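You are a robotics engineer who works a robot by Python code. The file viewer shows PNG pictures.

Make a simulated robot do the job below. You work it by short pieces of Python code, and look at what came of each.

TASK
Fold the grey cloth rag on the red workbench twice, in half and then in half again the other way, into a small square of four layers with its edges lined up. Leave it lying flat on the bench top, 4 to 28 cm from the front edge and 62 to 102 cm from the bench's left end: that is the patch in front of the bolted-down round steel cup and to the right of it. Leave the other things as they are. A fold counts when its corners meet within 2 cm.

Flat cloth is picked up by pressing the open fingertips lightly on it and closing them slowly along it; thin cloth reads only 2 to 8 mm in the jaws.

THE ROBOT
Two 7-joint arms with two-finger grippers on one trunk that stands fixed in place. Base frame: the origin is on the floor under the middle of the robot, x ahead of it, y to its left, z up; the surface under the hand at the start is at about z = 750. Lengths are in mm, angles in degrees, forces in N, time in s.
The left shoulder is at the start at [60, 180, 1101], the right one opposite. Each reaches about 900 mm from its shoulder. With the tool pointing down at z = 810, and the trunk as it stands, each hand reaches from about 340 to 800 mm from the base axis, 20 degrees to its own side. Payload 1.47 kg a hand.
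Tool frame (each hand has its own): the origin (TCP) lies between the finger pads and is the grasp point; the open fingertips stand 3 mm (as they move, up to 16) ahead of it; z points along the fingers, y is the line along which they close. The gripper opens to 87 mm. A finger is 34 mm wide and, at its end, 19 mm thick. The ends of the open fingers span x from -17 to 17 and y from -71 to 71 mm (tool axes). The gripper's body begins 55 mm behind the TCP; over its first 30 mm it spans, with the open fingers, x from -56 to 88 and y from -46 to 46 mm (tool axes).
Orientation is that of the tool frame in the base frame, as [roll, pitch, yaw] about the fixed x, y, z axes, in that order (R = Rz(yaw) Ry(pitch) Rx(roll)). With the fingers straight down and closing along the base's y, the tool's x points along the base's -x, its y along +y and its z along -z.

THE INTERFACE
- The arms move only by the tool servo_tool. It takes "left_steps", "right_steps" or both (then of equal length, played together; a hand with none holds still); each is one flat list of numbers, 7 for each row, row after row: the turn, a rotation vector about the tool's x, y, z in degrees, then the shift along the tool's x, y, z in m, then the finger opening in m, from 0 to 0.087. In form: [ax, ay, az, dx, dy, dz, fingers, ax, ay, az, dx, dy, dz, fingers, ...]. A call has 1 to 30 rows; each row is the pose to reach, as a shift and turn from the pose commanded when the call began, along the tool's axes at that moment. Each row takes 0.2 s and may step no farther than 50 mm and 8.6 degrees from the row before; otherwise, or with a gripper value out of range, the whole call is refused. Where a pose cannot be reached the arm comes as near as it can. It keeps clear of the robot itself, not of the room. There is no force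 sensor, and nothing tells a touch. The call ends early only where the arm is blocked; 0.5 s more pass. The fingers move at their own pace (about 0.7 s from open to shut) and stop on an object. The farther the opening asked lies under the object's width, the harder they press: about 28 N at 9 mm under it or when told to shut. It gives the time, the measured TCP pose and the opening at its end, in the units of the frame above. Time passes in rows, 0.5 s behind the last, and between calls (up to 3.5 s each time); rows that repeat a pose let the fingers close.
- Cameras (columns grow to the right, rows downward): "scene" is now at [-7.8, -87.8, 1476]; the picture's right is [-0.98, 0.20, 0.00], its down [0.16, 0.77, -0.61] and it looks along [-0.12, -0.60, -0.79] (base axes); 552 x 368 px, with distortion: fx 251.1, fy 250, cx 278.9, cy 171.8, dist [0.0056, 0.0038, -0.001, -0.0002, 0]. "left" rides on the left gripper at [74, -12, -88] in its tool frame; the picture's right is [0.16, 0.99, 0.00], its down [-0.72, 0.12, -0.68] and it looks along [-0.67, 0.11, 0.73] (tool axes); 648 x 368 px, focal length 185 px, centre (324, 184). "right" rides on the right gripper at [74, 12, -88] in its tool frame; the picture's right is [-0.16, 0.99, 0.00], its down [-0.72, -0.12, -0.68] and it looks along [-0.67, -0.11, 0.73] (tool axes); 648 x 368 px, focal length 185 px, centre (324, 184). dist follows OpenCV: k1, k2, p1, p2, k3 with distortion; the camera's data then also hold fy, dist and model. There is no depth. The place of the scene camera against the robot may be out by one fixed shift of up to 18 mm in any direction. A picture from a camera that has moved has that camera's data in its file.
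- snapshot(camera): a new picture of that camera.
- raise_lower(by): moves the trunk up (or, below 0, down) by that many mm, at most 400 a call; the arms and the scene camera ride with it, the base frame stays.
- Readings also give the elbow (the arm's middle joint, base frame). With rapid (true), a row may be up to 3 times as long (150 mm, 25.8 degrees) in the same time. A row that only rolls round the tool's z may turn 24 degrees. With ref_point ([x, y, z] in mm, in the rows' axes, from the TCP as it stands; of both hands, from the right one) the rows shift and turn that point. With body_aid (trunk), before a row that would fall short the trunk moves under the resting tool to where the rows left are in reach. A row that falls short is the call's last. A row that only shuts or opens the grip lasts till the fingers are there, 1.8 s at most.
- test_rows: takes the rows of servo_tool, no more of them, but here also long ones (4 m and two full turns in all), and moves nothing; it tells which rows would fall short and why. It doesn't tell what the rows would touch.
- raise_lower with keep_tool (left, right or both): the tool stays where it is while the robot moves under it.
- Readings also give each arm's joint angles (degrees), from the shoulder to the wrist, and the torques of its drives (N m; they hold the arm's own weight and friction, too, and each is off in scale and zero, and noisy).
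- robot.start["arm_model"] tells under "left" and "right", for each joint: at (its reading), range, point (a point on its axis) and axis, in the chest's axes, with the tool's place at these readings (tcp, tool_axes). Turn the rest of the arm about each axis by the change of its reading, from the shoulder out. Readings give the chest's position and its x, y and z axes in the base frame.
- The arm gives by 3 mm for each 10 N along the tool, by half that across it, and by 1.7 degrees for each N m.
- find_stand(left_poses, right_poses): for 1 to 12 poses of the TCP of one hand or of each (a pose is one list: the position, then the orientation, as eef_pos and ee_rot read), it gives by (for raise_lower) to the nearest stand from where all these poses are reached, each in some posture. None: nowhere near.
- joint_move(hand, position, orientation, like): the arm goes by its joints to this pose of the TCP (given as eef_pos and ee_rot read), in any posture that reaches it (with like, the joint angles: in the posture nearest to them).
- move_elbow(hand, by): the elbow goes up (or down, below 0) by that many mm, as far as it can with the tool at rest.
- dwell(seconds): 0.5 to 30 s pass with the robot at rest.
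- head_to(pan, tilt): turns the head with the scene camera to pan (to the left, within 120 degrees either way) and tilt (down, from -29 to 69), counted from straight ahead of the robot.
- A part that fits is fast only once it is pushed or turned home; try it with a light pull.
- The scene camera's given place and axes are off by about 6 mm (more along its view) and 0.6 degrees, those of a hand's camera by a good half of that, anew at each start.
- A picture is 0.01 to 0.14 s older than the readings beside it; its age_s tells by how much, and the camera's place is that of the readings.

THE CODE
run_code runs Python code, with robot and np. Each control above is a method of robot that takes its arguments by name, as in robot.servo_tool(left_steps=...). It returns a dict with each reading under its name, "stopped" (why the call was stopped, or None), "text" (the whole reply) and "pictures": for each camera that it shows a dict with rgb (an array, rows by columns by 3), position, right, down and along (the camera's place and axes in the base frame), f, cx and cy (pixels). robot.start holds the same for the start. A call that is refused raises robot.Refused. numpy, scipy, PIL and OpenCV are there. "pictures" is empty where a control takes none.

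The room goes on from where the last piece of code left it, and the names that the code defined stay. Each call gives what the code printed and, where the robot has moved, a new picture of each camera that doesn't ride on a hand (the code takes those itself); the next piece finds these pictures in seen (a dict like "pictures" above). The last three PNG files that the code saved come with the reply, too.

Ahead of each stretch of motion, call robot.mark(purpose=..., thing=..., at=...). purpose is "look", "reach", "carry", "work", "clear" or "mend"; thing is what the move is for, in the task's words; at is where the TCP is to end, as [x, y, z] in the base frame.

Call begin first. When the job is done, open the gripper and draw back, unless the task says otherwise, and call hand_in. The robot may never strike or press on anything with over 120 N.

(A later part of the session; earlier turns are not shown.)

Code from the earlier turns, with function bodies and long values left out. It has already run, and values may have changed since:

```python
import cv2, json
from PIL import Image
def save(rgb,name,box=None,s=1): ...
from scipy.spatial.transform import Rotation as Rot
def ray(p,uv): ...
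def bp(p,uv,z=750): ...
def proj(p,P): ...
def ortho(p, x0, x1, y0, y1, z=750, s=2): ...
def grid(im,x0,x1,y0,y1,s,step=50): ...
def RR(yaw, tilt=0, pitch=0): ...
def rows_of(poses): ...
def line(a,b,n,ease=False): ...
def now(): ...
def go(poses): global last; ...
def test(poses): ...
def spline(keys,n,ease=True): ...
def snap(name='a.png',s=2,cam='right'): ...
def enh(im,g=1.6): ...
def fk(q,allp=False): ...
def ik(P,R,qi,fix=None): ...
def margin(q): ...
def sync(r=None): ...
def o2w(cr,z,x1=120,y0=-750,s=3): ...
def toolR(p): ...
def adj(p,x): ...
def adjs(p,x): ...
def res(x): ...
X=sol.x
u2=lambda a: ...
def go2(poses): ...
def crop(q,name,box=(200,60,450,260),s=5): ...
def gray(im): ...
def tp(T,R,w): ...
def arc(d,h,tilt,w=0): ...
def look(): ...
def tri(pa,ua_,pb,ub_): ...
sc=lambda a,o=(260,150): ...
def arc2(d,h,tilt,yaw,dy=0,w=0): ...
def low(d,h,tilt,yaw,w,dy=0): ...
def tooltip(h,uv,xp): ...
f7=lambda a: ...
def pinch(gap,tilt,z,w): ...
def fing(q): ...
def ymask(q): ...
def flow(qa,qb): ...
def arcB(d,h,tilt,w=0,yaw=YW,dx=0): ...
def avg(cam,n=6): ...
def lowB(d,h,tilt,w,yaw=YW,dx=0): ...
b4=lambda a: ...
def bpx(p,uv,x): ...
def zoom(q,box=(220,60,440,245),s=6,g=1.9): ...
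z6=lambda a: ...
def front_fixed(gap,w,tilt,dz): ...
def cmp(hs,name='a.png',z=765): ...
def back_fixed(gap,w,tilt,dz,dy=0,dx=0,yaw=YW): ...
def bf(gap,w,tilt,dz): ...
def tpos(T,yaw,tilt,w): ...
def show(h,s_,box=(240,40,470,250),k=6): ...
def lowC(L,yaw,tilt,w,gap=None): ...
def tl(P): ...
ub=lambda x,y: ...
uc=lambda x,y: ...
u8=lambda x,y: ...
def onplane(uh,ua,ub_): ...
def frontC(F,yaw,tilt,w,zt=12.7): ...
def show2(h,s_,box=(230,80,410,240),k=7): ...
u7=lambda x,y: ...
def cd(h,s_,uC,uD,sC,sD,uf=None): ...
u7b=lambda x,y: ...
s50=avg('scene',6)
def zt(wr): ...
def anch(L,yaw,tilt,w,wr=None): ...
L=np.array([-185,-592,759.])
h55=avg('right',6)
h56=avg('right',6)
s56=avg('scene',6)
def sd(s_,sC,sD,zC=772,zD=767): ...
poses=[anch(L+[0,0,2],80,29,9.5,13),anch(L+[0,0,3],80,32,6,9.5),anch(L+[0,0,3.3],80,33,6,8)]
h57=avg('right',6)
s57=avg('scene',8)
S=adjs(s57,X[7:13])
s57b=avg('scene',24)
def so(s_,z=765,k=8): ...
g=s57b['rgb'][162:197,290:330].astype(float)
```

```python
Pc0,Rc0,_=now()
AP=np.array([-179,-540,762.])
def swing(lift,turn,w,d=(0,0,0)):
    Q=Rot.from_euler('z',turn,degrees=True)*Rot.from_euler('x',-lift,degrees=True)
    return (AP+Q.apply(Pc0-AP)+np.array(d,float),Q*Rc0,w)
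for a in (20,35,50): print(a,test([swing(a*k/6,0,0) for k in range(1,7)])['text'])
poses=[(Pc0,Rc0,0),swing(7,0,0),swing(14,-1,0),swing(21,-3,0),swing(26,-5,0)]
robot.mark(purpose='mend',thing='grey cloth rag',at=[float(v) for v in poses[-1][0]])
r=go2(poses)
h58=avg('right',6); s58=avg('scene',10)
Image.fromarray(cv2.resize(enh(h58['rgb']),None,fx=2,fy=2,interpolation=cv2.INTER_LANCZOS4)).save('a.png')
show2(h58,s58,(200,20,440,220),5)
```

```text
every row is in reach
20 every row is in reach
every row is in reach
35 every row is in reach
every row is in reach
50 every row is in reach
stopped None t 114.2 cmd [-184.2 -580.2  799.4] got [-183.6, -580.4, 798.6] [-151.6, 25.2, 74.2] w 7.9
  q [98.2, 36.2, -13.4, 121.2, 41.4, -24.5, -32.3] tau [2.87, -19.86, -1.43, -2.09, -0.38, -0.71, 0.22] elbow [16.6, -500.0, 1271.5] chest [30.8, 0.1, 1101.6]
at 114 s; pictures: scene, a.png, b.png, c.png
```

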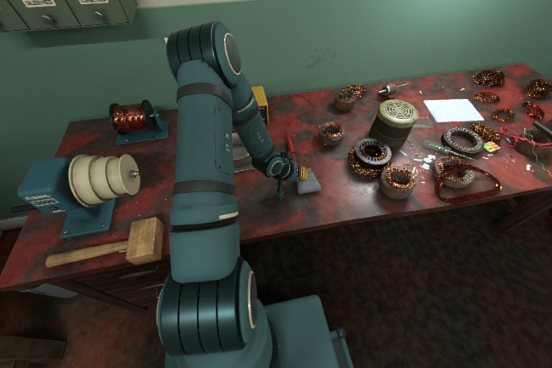

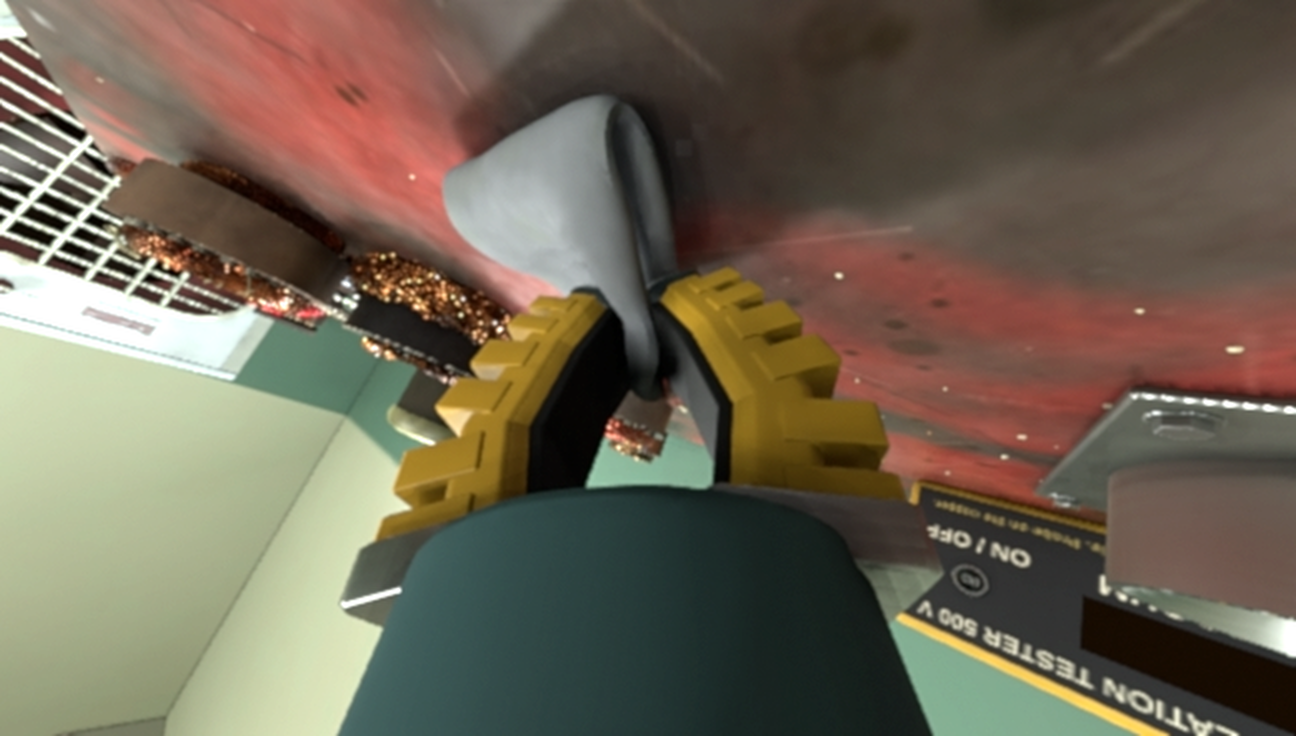

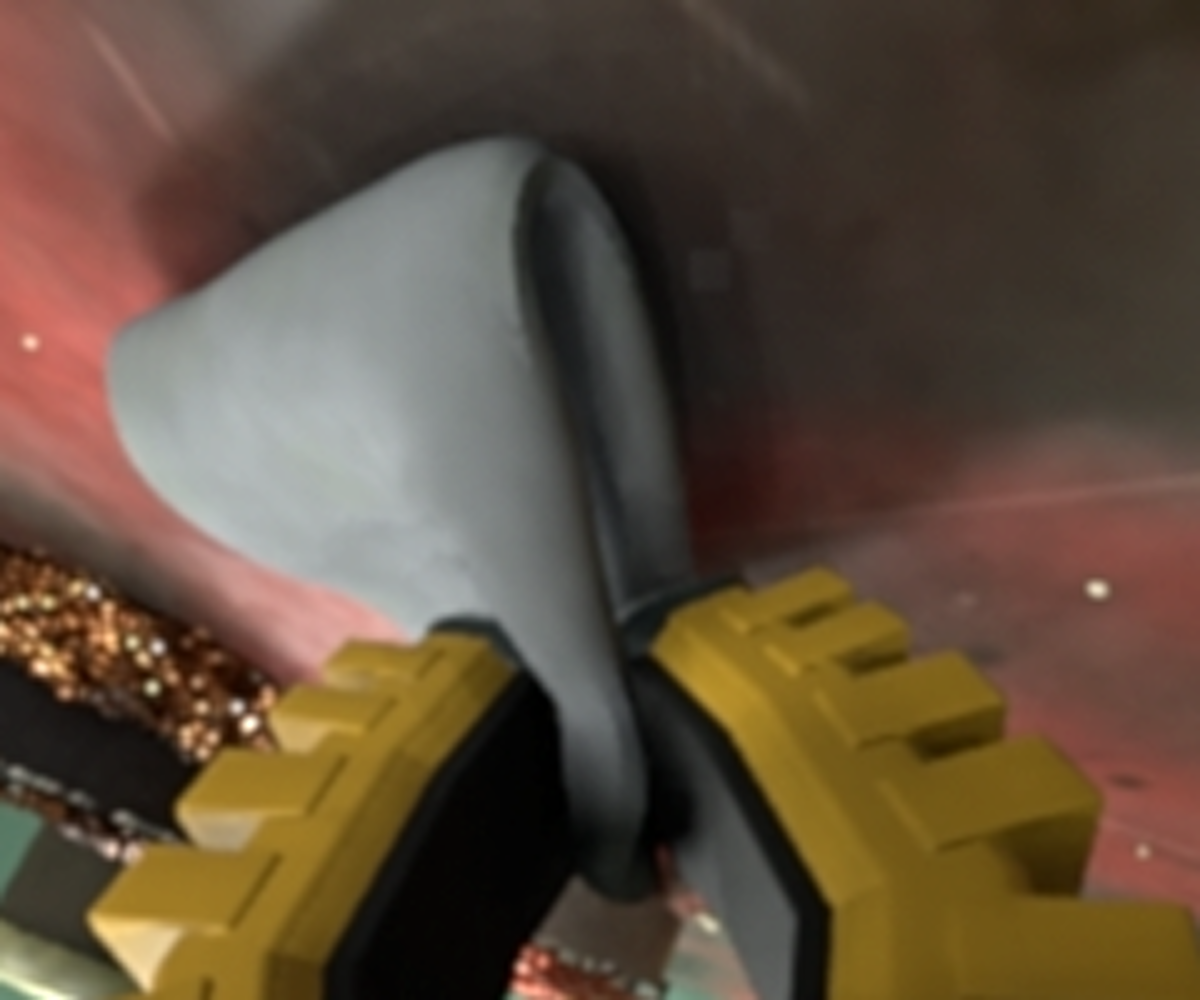

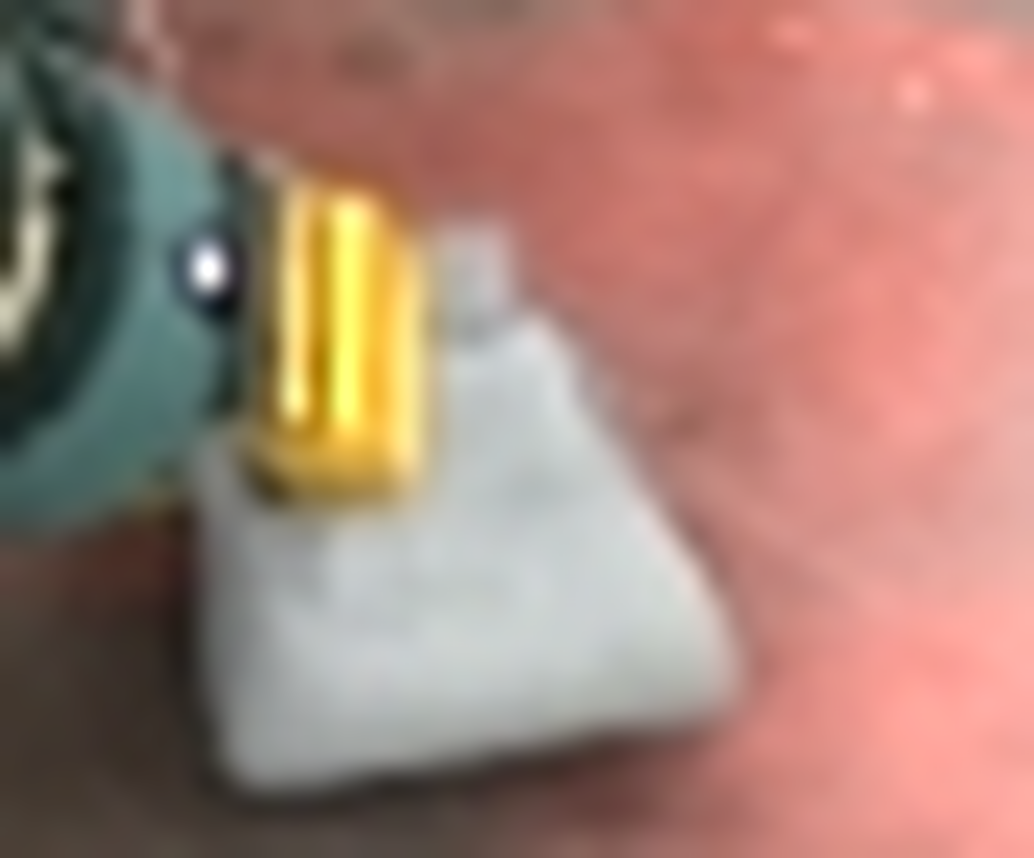

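```python
poses=[swing(22,-8,0),swing(15,-9,0),swing(9,-9,0),swing(4,-9,0)]
print(test(poses)['text'])
robot.mark(purpose='mend',thing='grey cloth rag',at=[float(v) for v in poses[-1][0]])
r=go2(poses)
h59=avg('right',6); s59=avg('scene',16)
Image.fromarray(np.hstack([so(s57b,765,6),so(s59,765,6)])).save('a.png')
show2(h59,s59,(200,20,440,220),5)
```

```text
every row is in reach
every row is in reach
stopped None t 115.7 cmd [-188.7 -590.6  781.5] got [-187.4, -590.3, 781.4] [-147.5, 3.8, 71.1] w 7.9
  q [63.7, 62.5, -64.4, 105.5, 60.7, 27.1, -36.3] tau [1.96, -18.78, -6.35, -0.71, -0.57, -0.42, 0.11] elbow [175.5, -524.9, 1136.6] chest [31.1, 0.0, 1101.6]
at 116 s; pictures: scene, a.png, b.png, c.png
```

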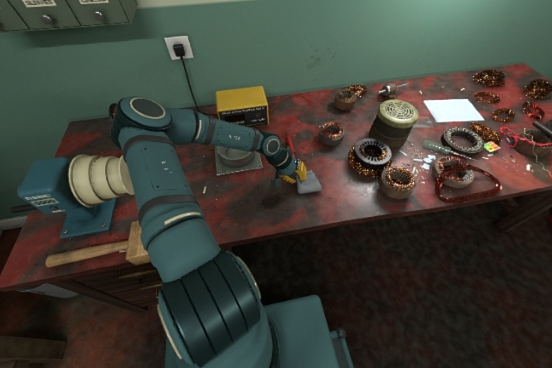

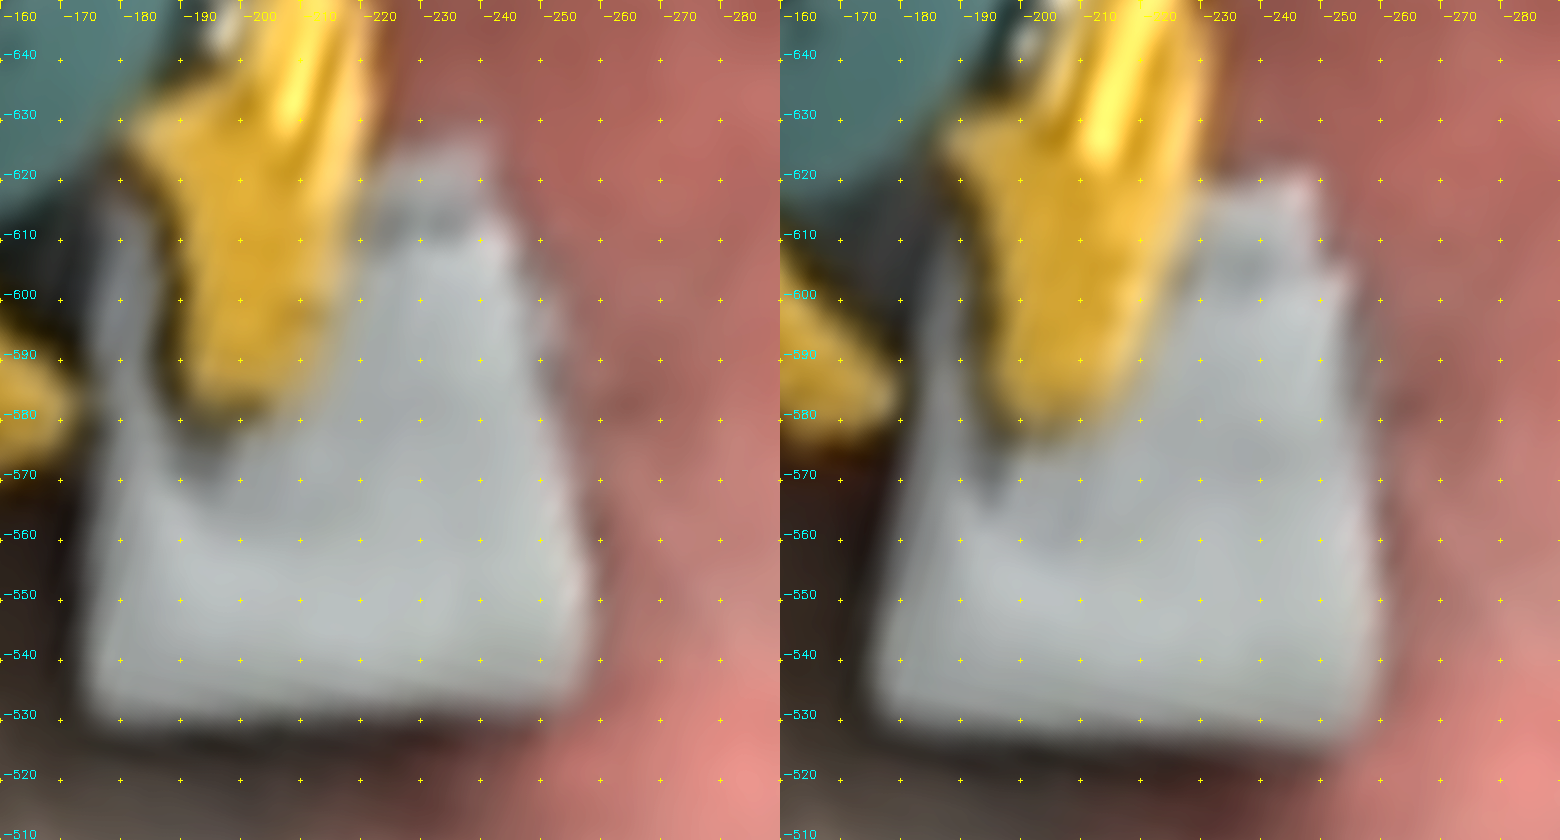

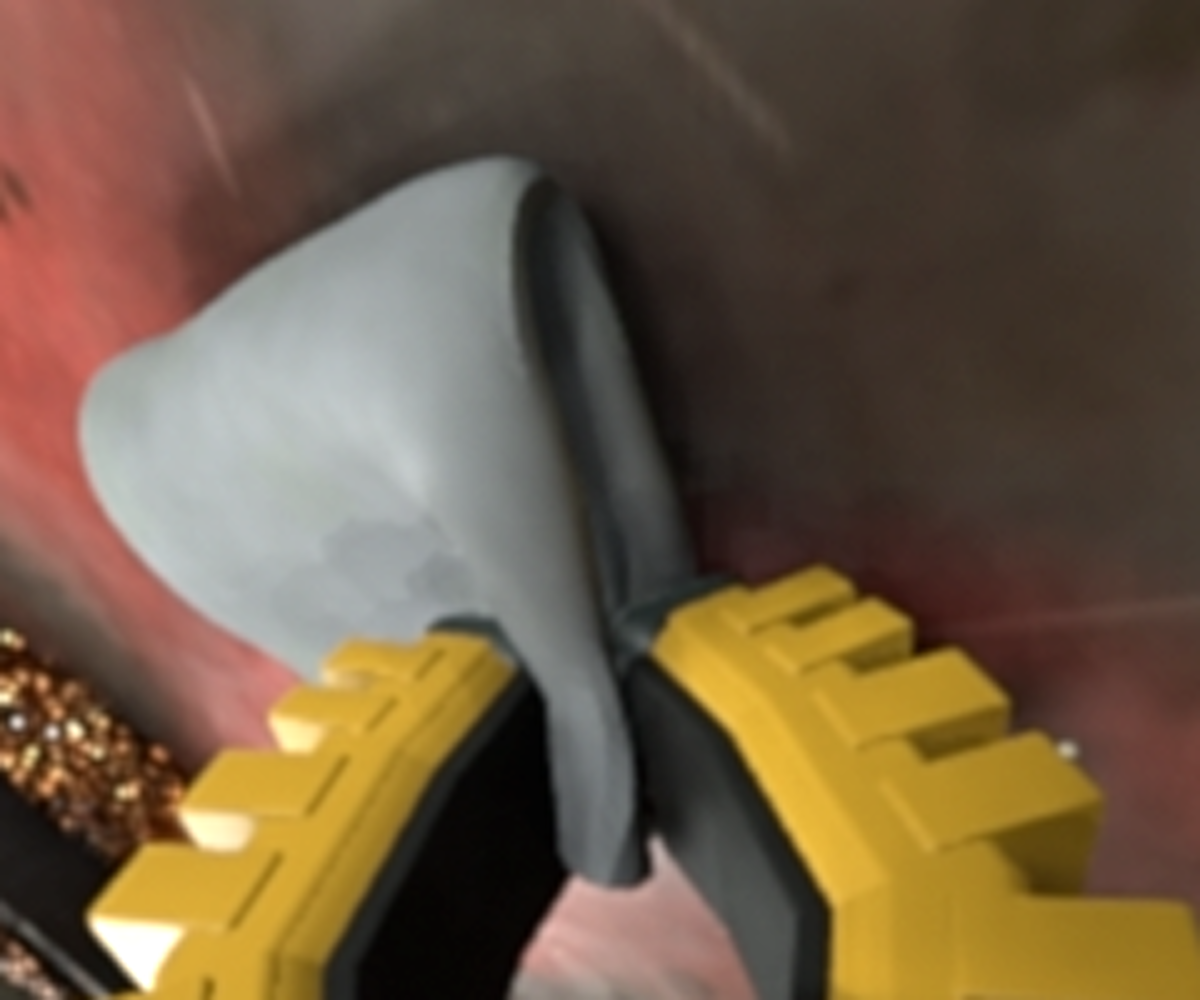

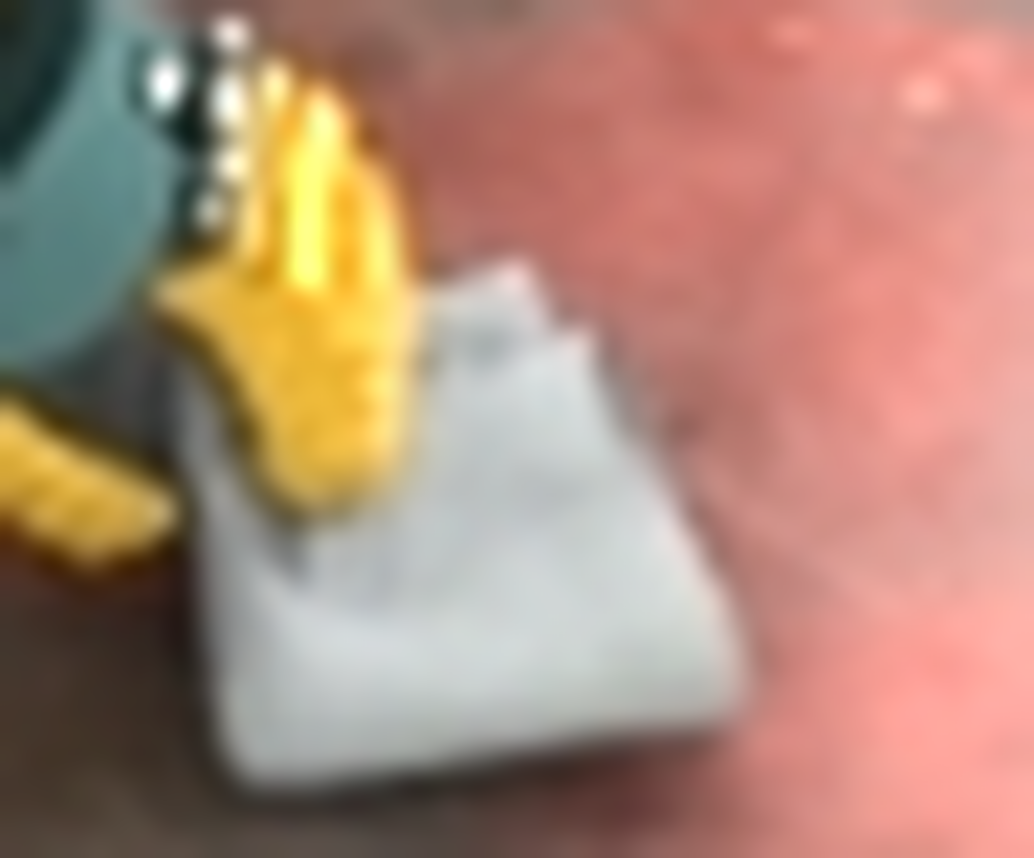

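```python
from PIL import ImageDraw
def sheet(ks,name,box=(190,20,460,250),k=1.5,n=4):
    ims=[]
    for i in ks:
        h=globals()['h%d'%i]; x0,y0,x1,y1=box
        im=Image.fromarray(cv2.resize(enh(h['rgb'][y0:y1,x0:x1],1.4),None,fx=k,fy=k,interpolation=cv2.INTER_CUBIC)); ImageDraw.Draw(im).text((4,4),'h%d'%i,fill=(255,255,0)); ims.append(np.array(im))
    while len(ims)%n: ims.append(ims[0]*0)
    Image.fromarray(np.vstack([np.hstack(ims[j:j+n]) for j in range(0,len(ims),n)])).save(name)
sheet(range(3,15),'a.png'); sheet(range(15,27),'b.png'); sheet(range(27,39),'c.png')
for i in range(3,39):
    h=globals()['h%d'%i]; Rt=toolR(h); P=np.array(h['position'])-Rt@np.array([74,12,-88.]); print(i,P.round(0),Rot.from_matrix(Rt).as_euler('xyz',degrees=True).round(0))
```

```text
3 [-134. -509.  768.] [-180.   -1.   85.]
4 [-136. -510.  766.] [-179.   -0.   85.]
5 [-137. -510.  768.] [-180.   -0.   85.]
6 [-135. -509.  766.] [-179.   -0.   85.]
7 [-189. -505.  821.] [153.  -0.  85.]
8 [-233. -501.  784.] [132.  -0.  85.]
9 [-222. -501.  796.] [132.  -0.  85.]
10 [-215. -500.  787.] [134.  -0.  82.]
11 [-218. -503.  790.] [152.   0.  85.]
12 [-262. -498.  824.] [171.  -0.  85.]
13 [-241. -513.  787.] [-180.    0.   -5.]
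14 [-239. -499.  771.] [-180.    0.   -5.]
15 [-239. -499.  768.] [-180.    0.   -5.]
16 [-238. -499.  766.] [-180.    0.   -5.]
17 [-225. -450.  818.] [-180.    0.   -5.]
18 [-227. -443.  769.] [174.   0.  -2.]
19 [-227. -442.  768.] [174.   0.  -2.]
20 [-227. -452.  767.] [174.   0.  -2.]
21 [-227. -460.  769.] [172.   0.  -2.]
22 [-229. -505.  812.] [-153.   -0.   -2.]
23 [-231. -550.  788.] [-128.    0.   -3.]
24 [-229. -542.  800.] [-128.   -0.   -2.]
25 [-230. -530.  833.] [-163.    0.   -2.]
26 [-232. -569.  792.] [-130.    0.   -2.]
27 [-233. -581.  791.] [-128.   -0.   -2.]
28 [-233. -582.  797.] [-129.   -0.   -2.]
29 [-234. -627.  830.] [-154.   -0.   -2.]
30 [-254. -607.  807.] [-168.   -0.   -2.]
31 [-255. -606.  781.] [-172.   -0.   -2.]
32 [-255. -619.  779.] [-172.   -0.   -2.]
33 [-254. -613.  783.] [-166.   -0.   -2.]
34 [-253. -615.  785.] [-160.   -0.   -2.]
35 [-251. -619.  819.] [-163.   -0.    7.]
36 [-243. -605.  779.] [-170.   -0.   14.]
37 [-241. -612.  777.] [-164.   -0.   14.]
38 [-239. -613.  782.] [-164.   -0.   14.]
at 116 s; pictures: a.png, b.png, c.png
```

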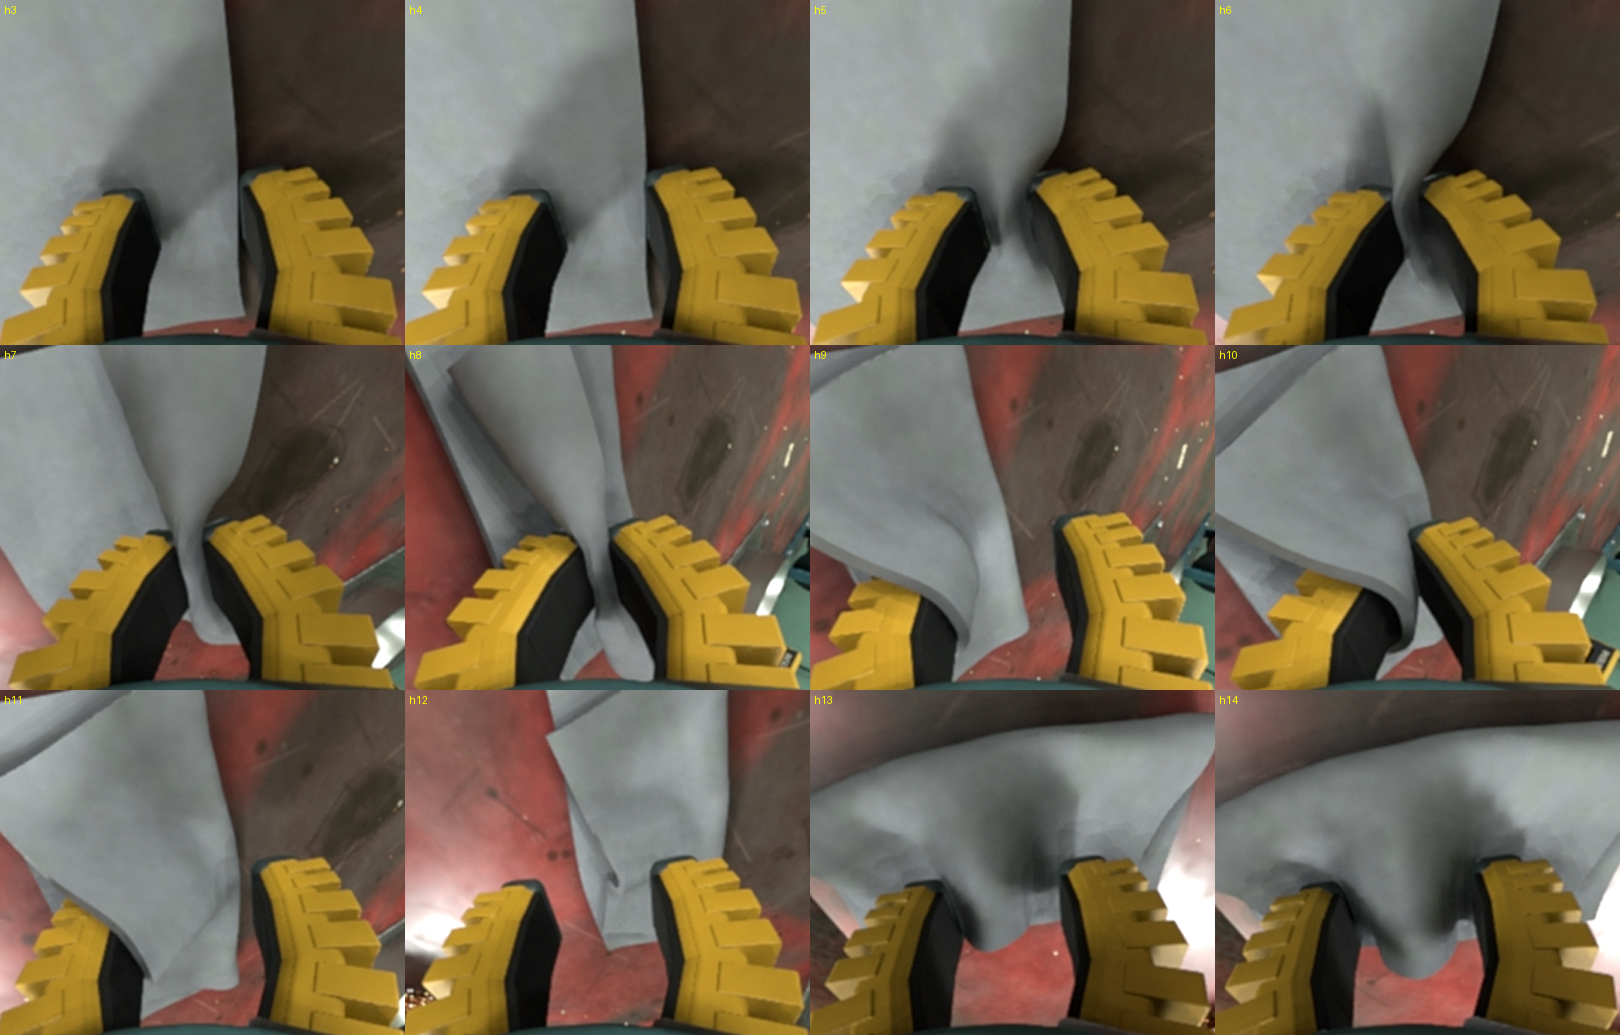

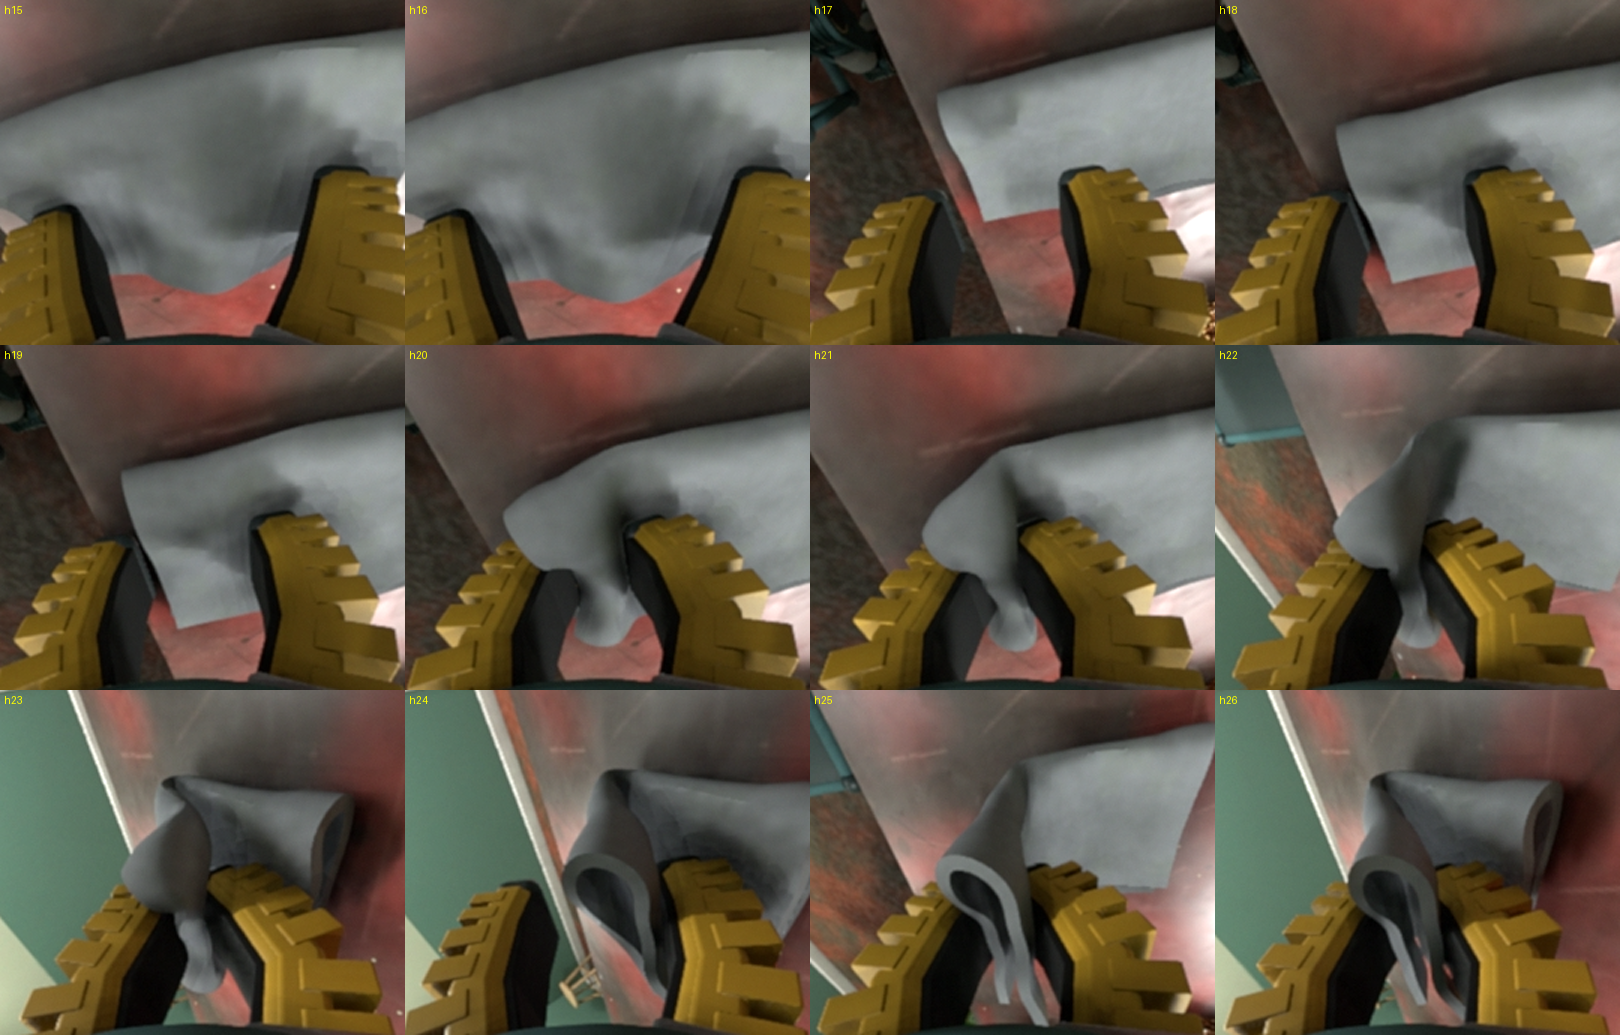

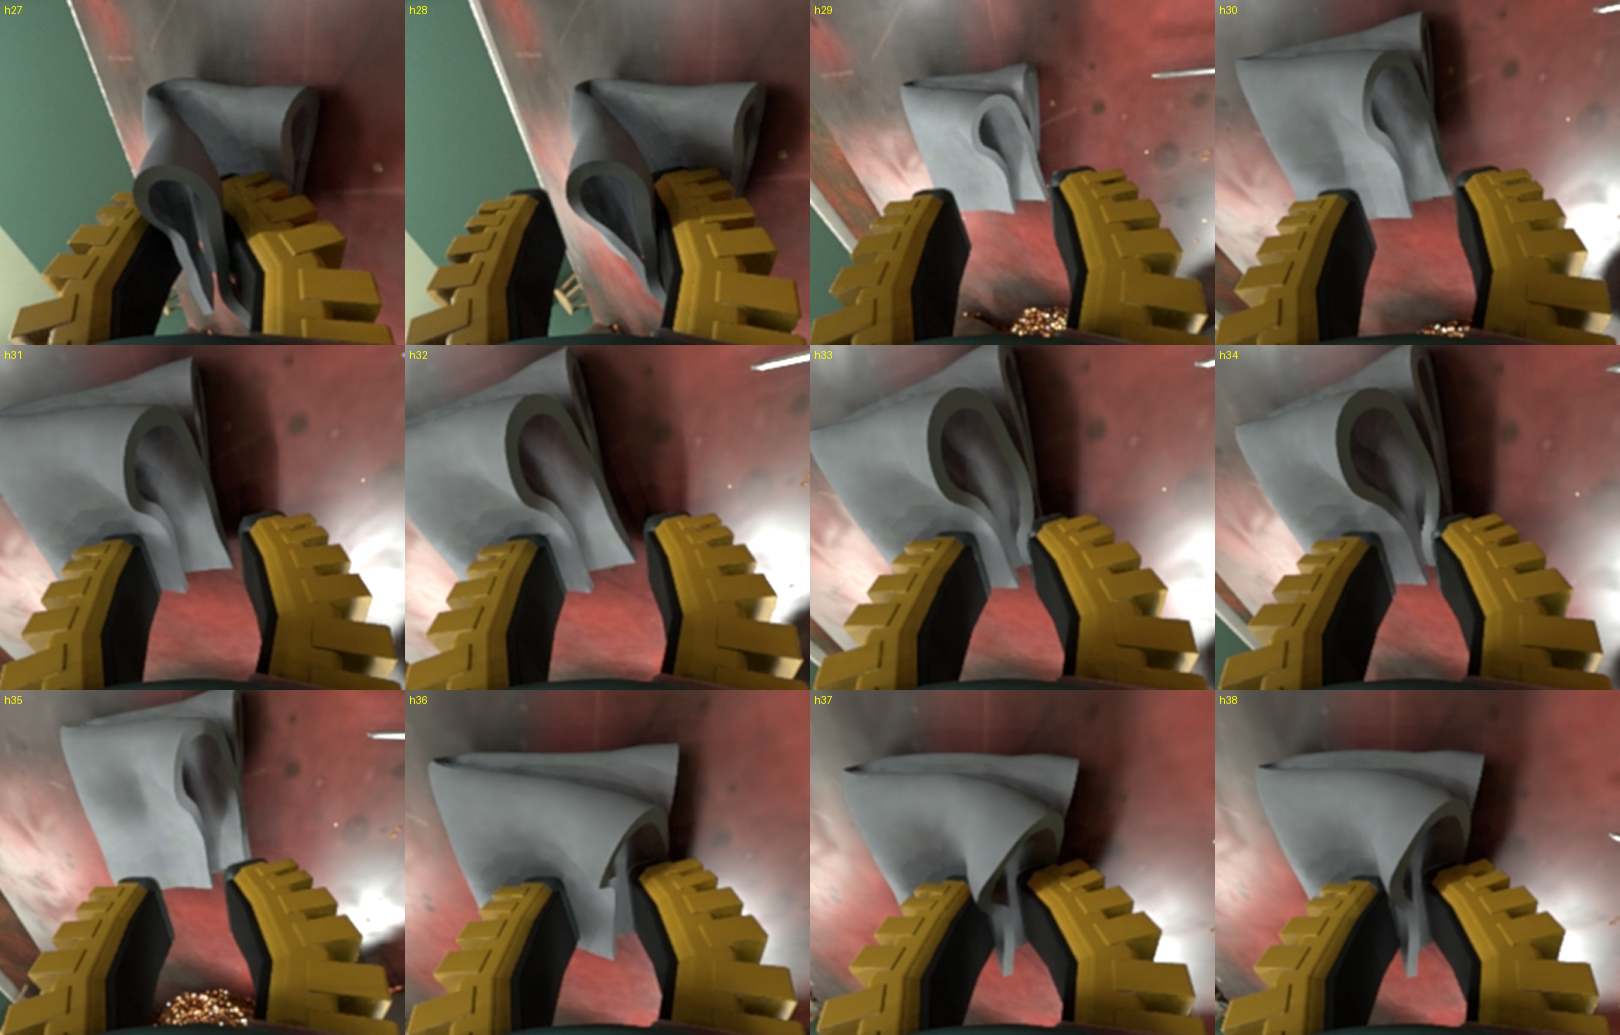

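```python
u5=lambda x,y:(200+(x+.5)/5-.5,20+(y+.5)/5-.5)
for nm,h,pts in [('h58',h58,[(640,260),(670,380),(690,560)]),('h59',h59,[(610,270),(655,420),(695,560)]),('h57',h57,[(620,280),(655,420),(683,570)])]:
    H=adj(h,X); print(nm,np.array(H['position']).round(0),[[bp(H,[u5(*u)],z)[0].round(1).tolist() for z in (757,762)] for u in pts])
Pn,Rn,_=now(); Mn=Rn.as_matrix()
for nm,t in [('outer edge',(0,22,15)),('outer edge back',(-15,22,15)),('outer edge front',(15,22,15)),('pinch',(0,0,13))]: print(nm,(Pn+Mn@np.array(t)).round(1))
Image.fromarray(np.hstack([grid(enh(ortho(adj(h,X),-240,-140,-640,-510,760,7),1.8),-240,-140,-640,-510,7,10) for h in (h58,h59)])).save('a.png')
```

```text
h58 [-110. -502.  831.] [[[-175.5, -546.1, 757.0], [-171.1, -543.2, 762.0]], [[-181.2, -560.4, 757.0], [-176.4, -556.5, 762.0]], [[-198.3, -591.8, 757.0], [-192.4, -585.8, 762.0]]]
h59 [-110. -538.  843.] [[[-175.9, -545.1, 757.0], [-172.1, -544.7, 762.0]], [[-178.6, -560.3, 757.0], [-174.6, -559.0, 762.0]], [[-181.9, -577.6, 757.0], [-177.7, -575.3, 762.0]]]
h57 [-112. -532.  844.] [[[-175.4, -544.7, 757.0], [-171.8, -544.0, 762.0]], [[-175.7, -558.7, 757.0], [-172.0, -557.2, 762.0]], [[-177.5, -576.8, 757.0], [-173.7, -574.2, 762.0]]]
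outer edge [-179.2 -595.7  757.2]
outer edge back [-184.1 -609.8  758.2]
outer edge front [-174.4 -581.5  756.1]
pinch [-195.5 -589.1  770.6]
at 116 s; pictures: a.png
```

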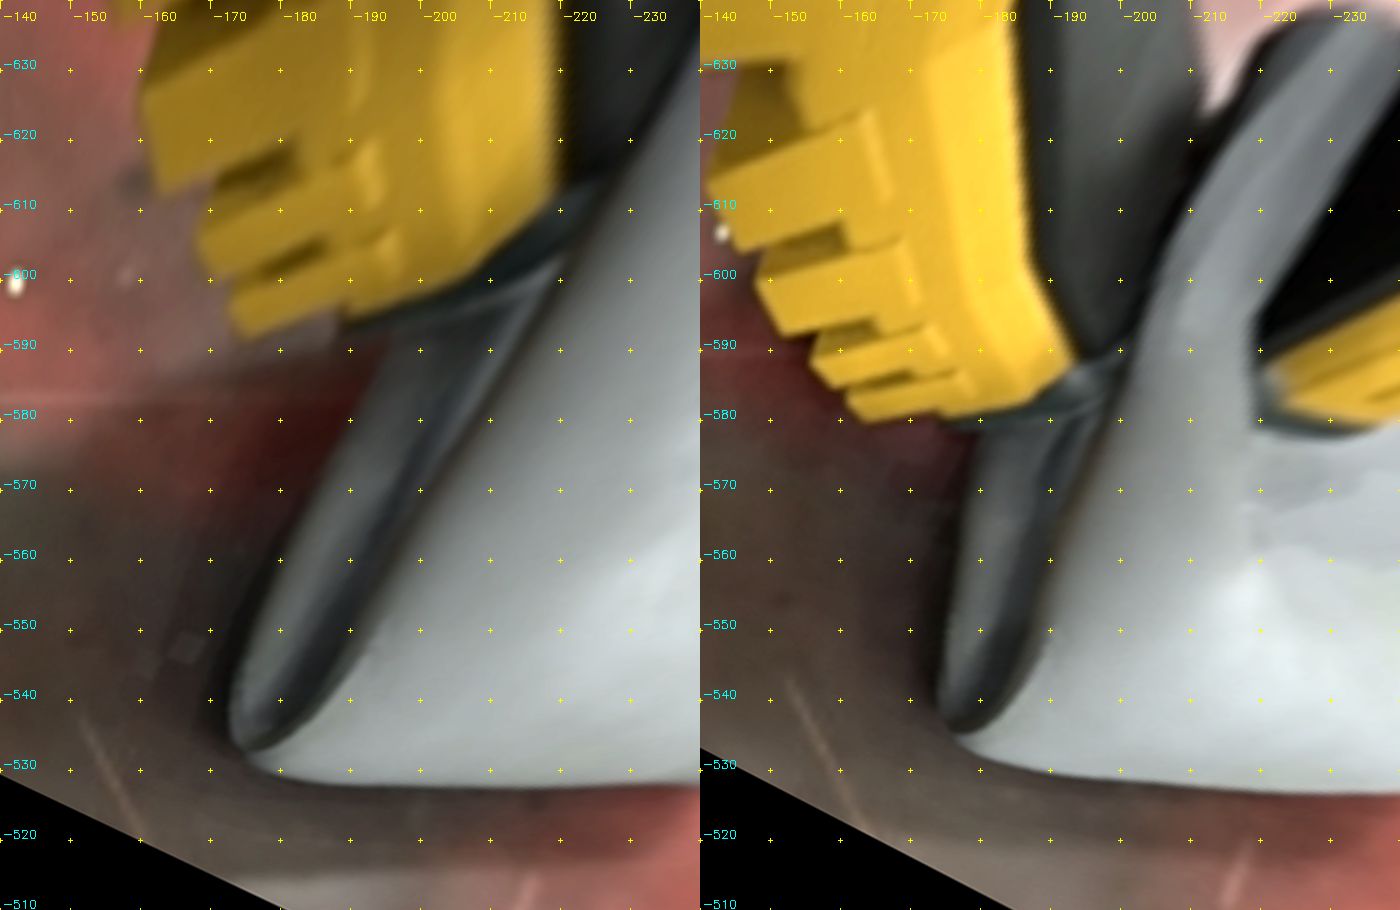

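```python
poses=[swing(11,-9,0),swing(18,-12,0),swing(21,-18,0),swing(19,-24,0),swing(13,-25,0),swing(8.4,-25,0)]
print(test(poses)['text'])
P_,R_,_=poses[-1]; print((P_+R_.as_matrix()@np.array([0,22,15])).round(1))
robot.mark(purpose='mend',thing='grey cloth rag',at=[float(v) for v in poses[-1][0]])
r=go2(poses)
h60=avg('right',6); s60=avg('scene',12)
Image.fromarray(np.hstack([grid(enh(ortho(adj(h,X),-240,-140,-640,-510,760,7),1.8),-240,-140,-640,-510,7,10) for h in (h59,h60)])).save('a.png')
show2(h60,s60,(200,20,440,220),5)
```

```text
every row is in reach
every row is in reach
[-194.7 -593.6  761.4]
stopped None t 117.5 cmd [-201.6 -584.5  785.4] got [-202.3, -584.2, 785.6] [-147.9, 8.0, 54.7] w 7.9
  q [64.9, 66.9, -69.1, 102.0, 59.9, 36.5, -18.9] tau [2.44, -19.19, -6.87, -0.08, -0.68, -0.39, 0.09] elbow [172.4, -529.3, 1111.0] chest [30.4, 0.2, 1100.6]
at 117 s; pictures: scene, a.png, b.png, c.png
```

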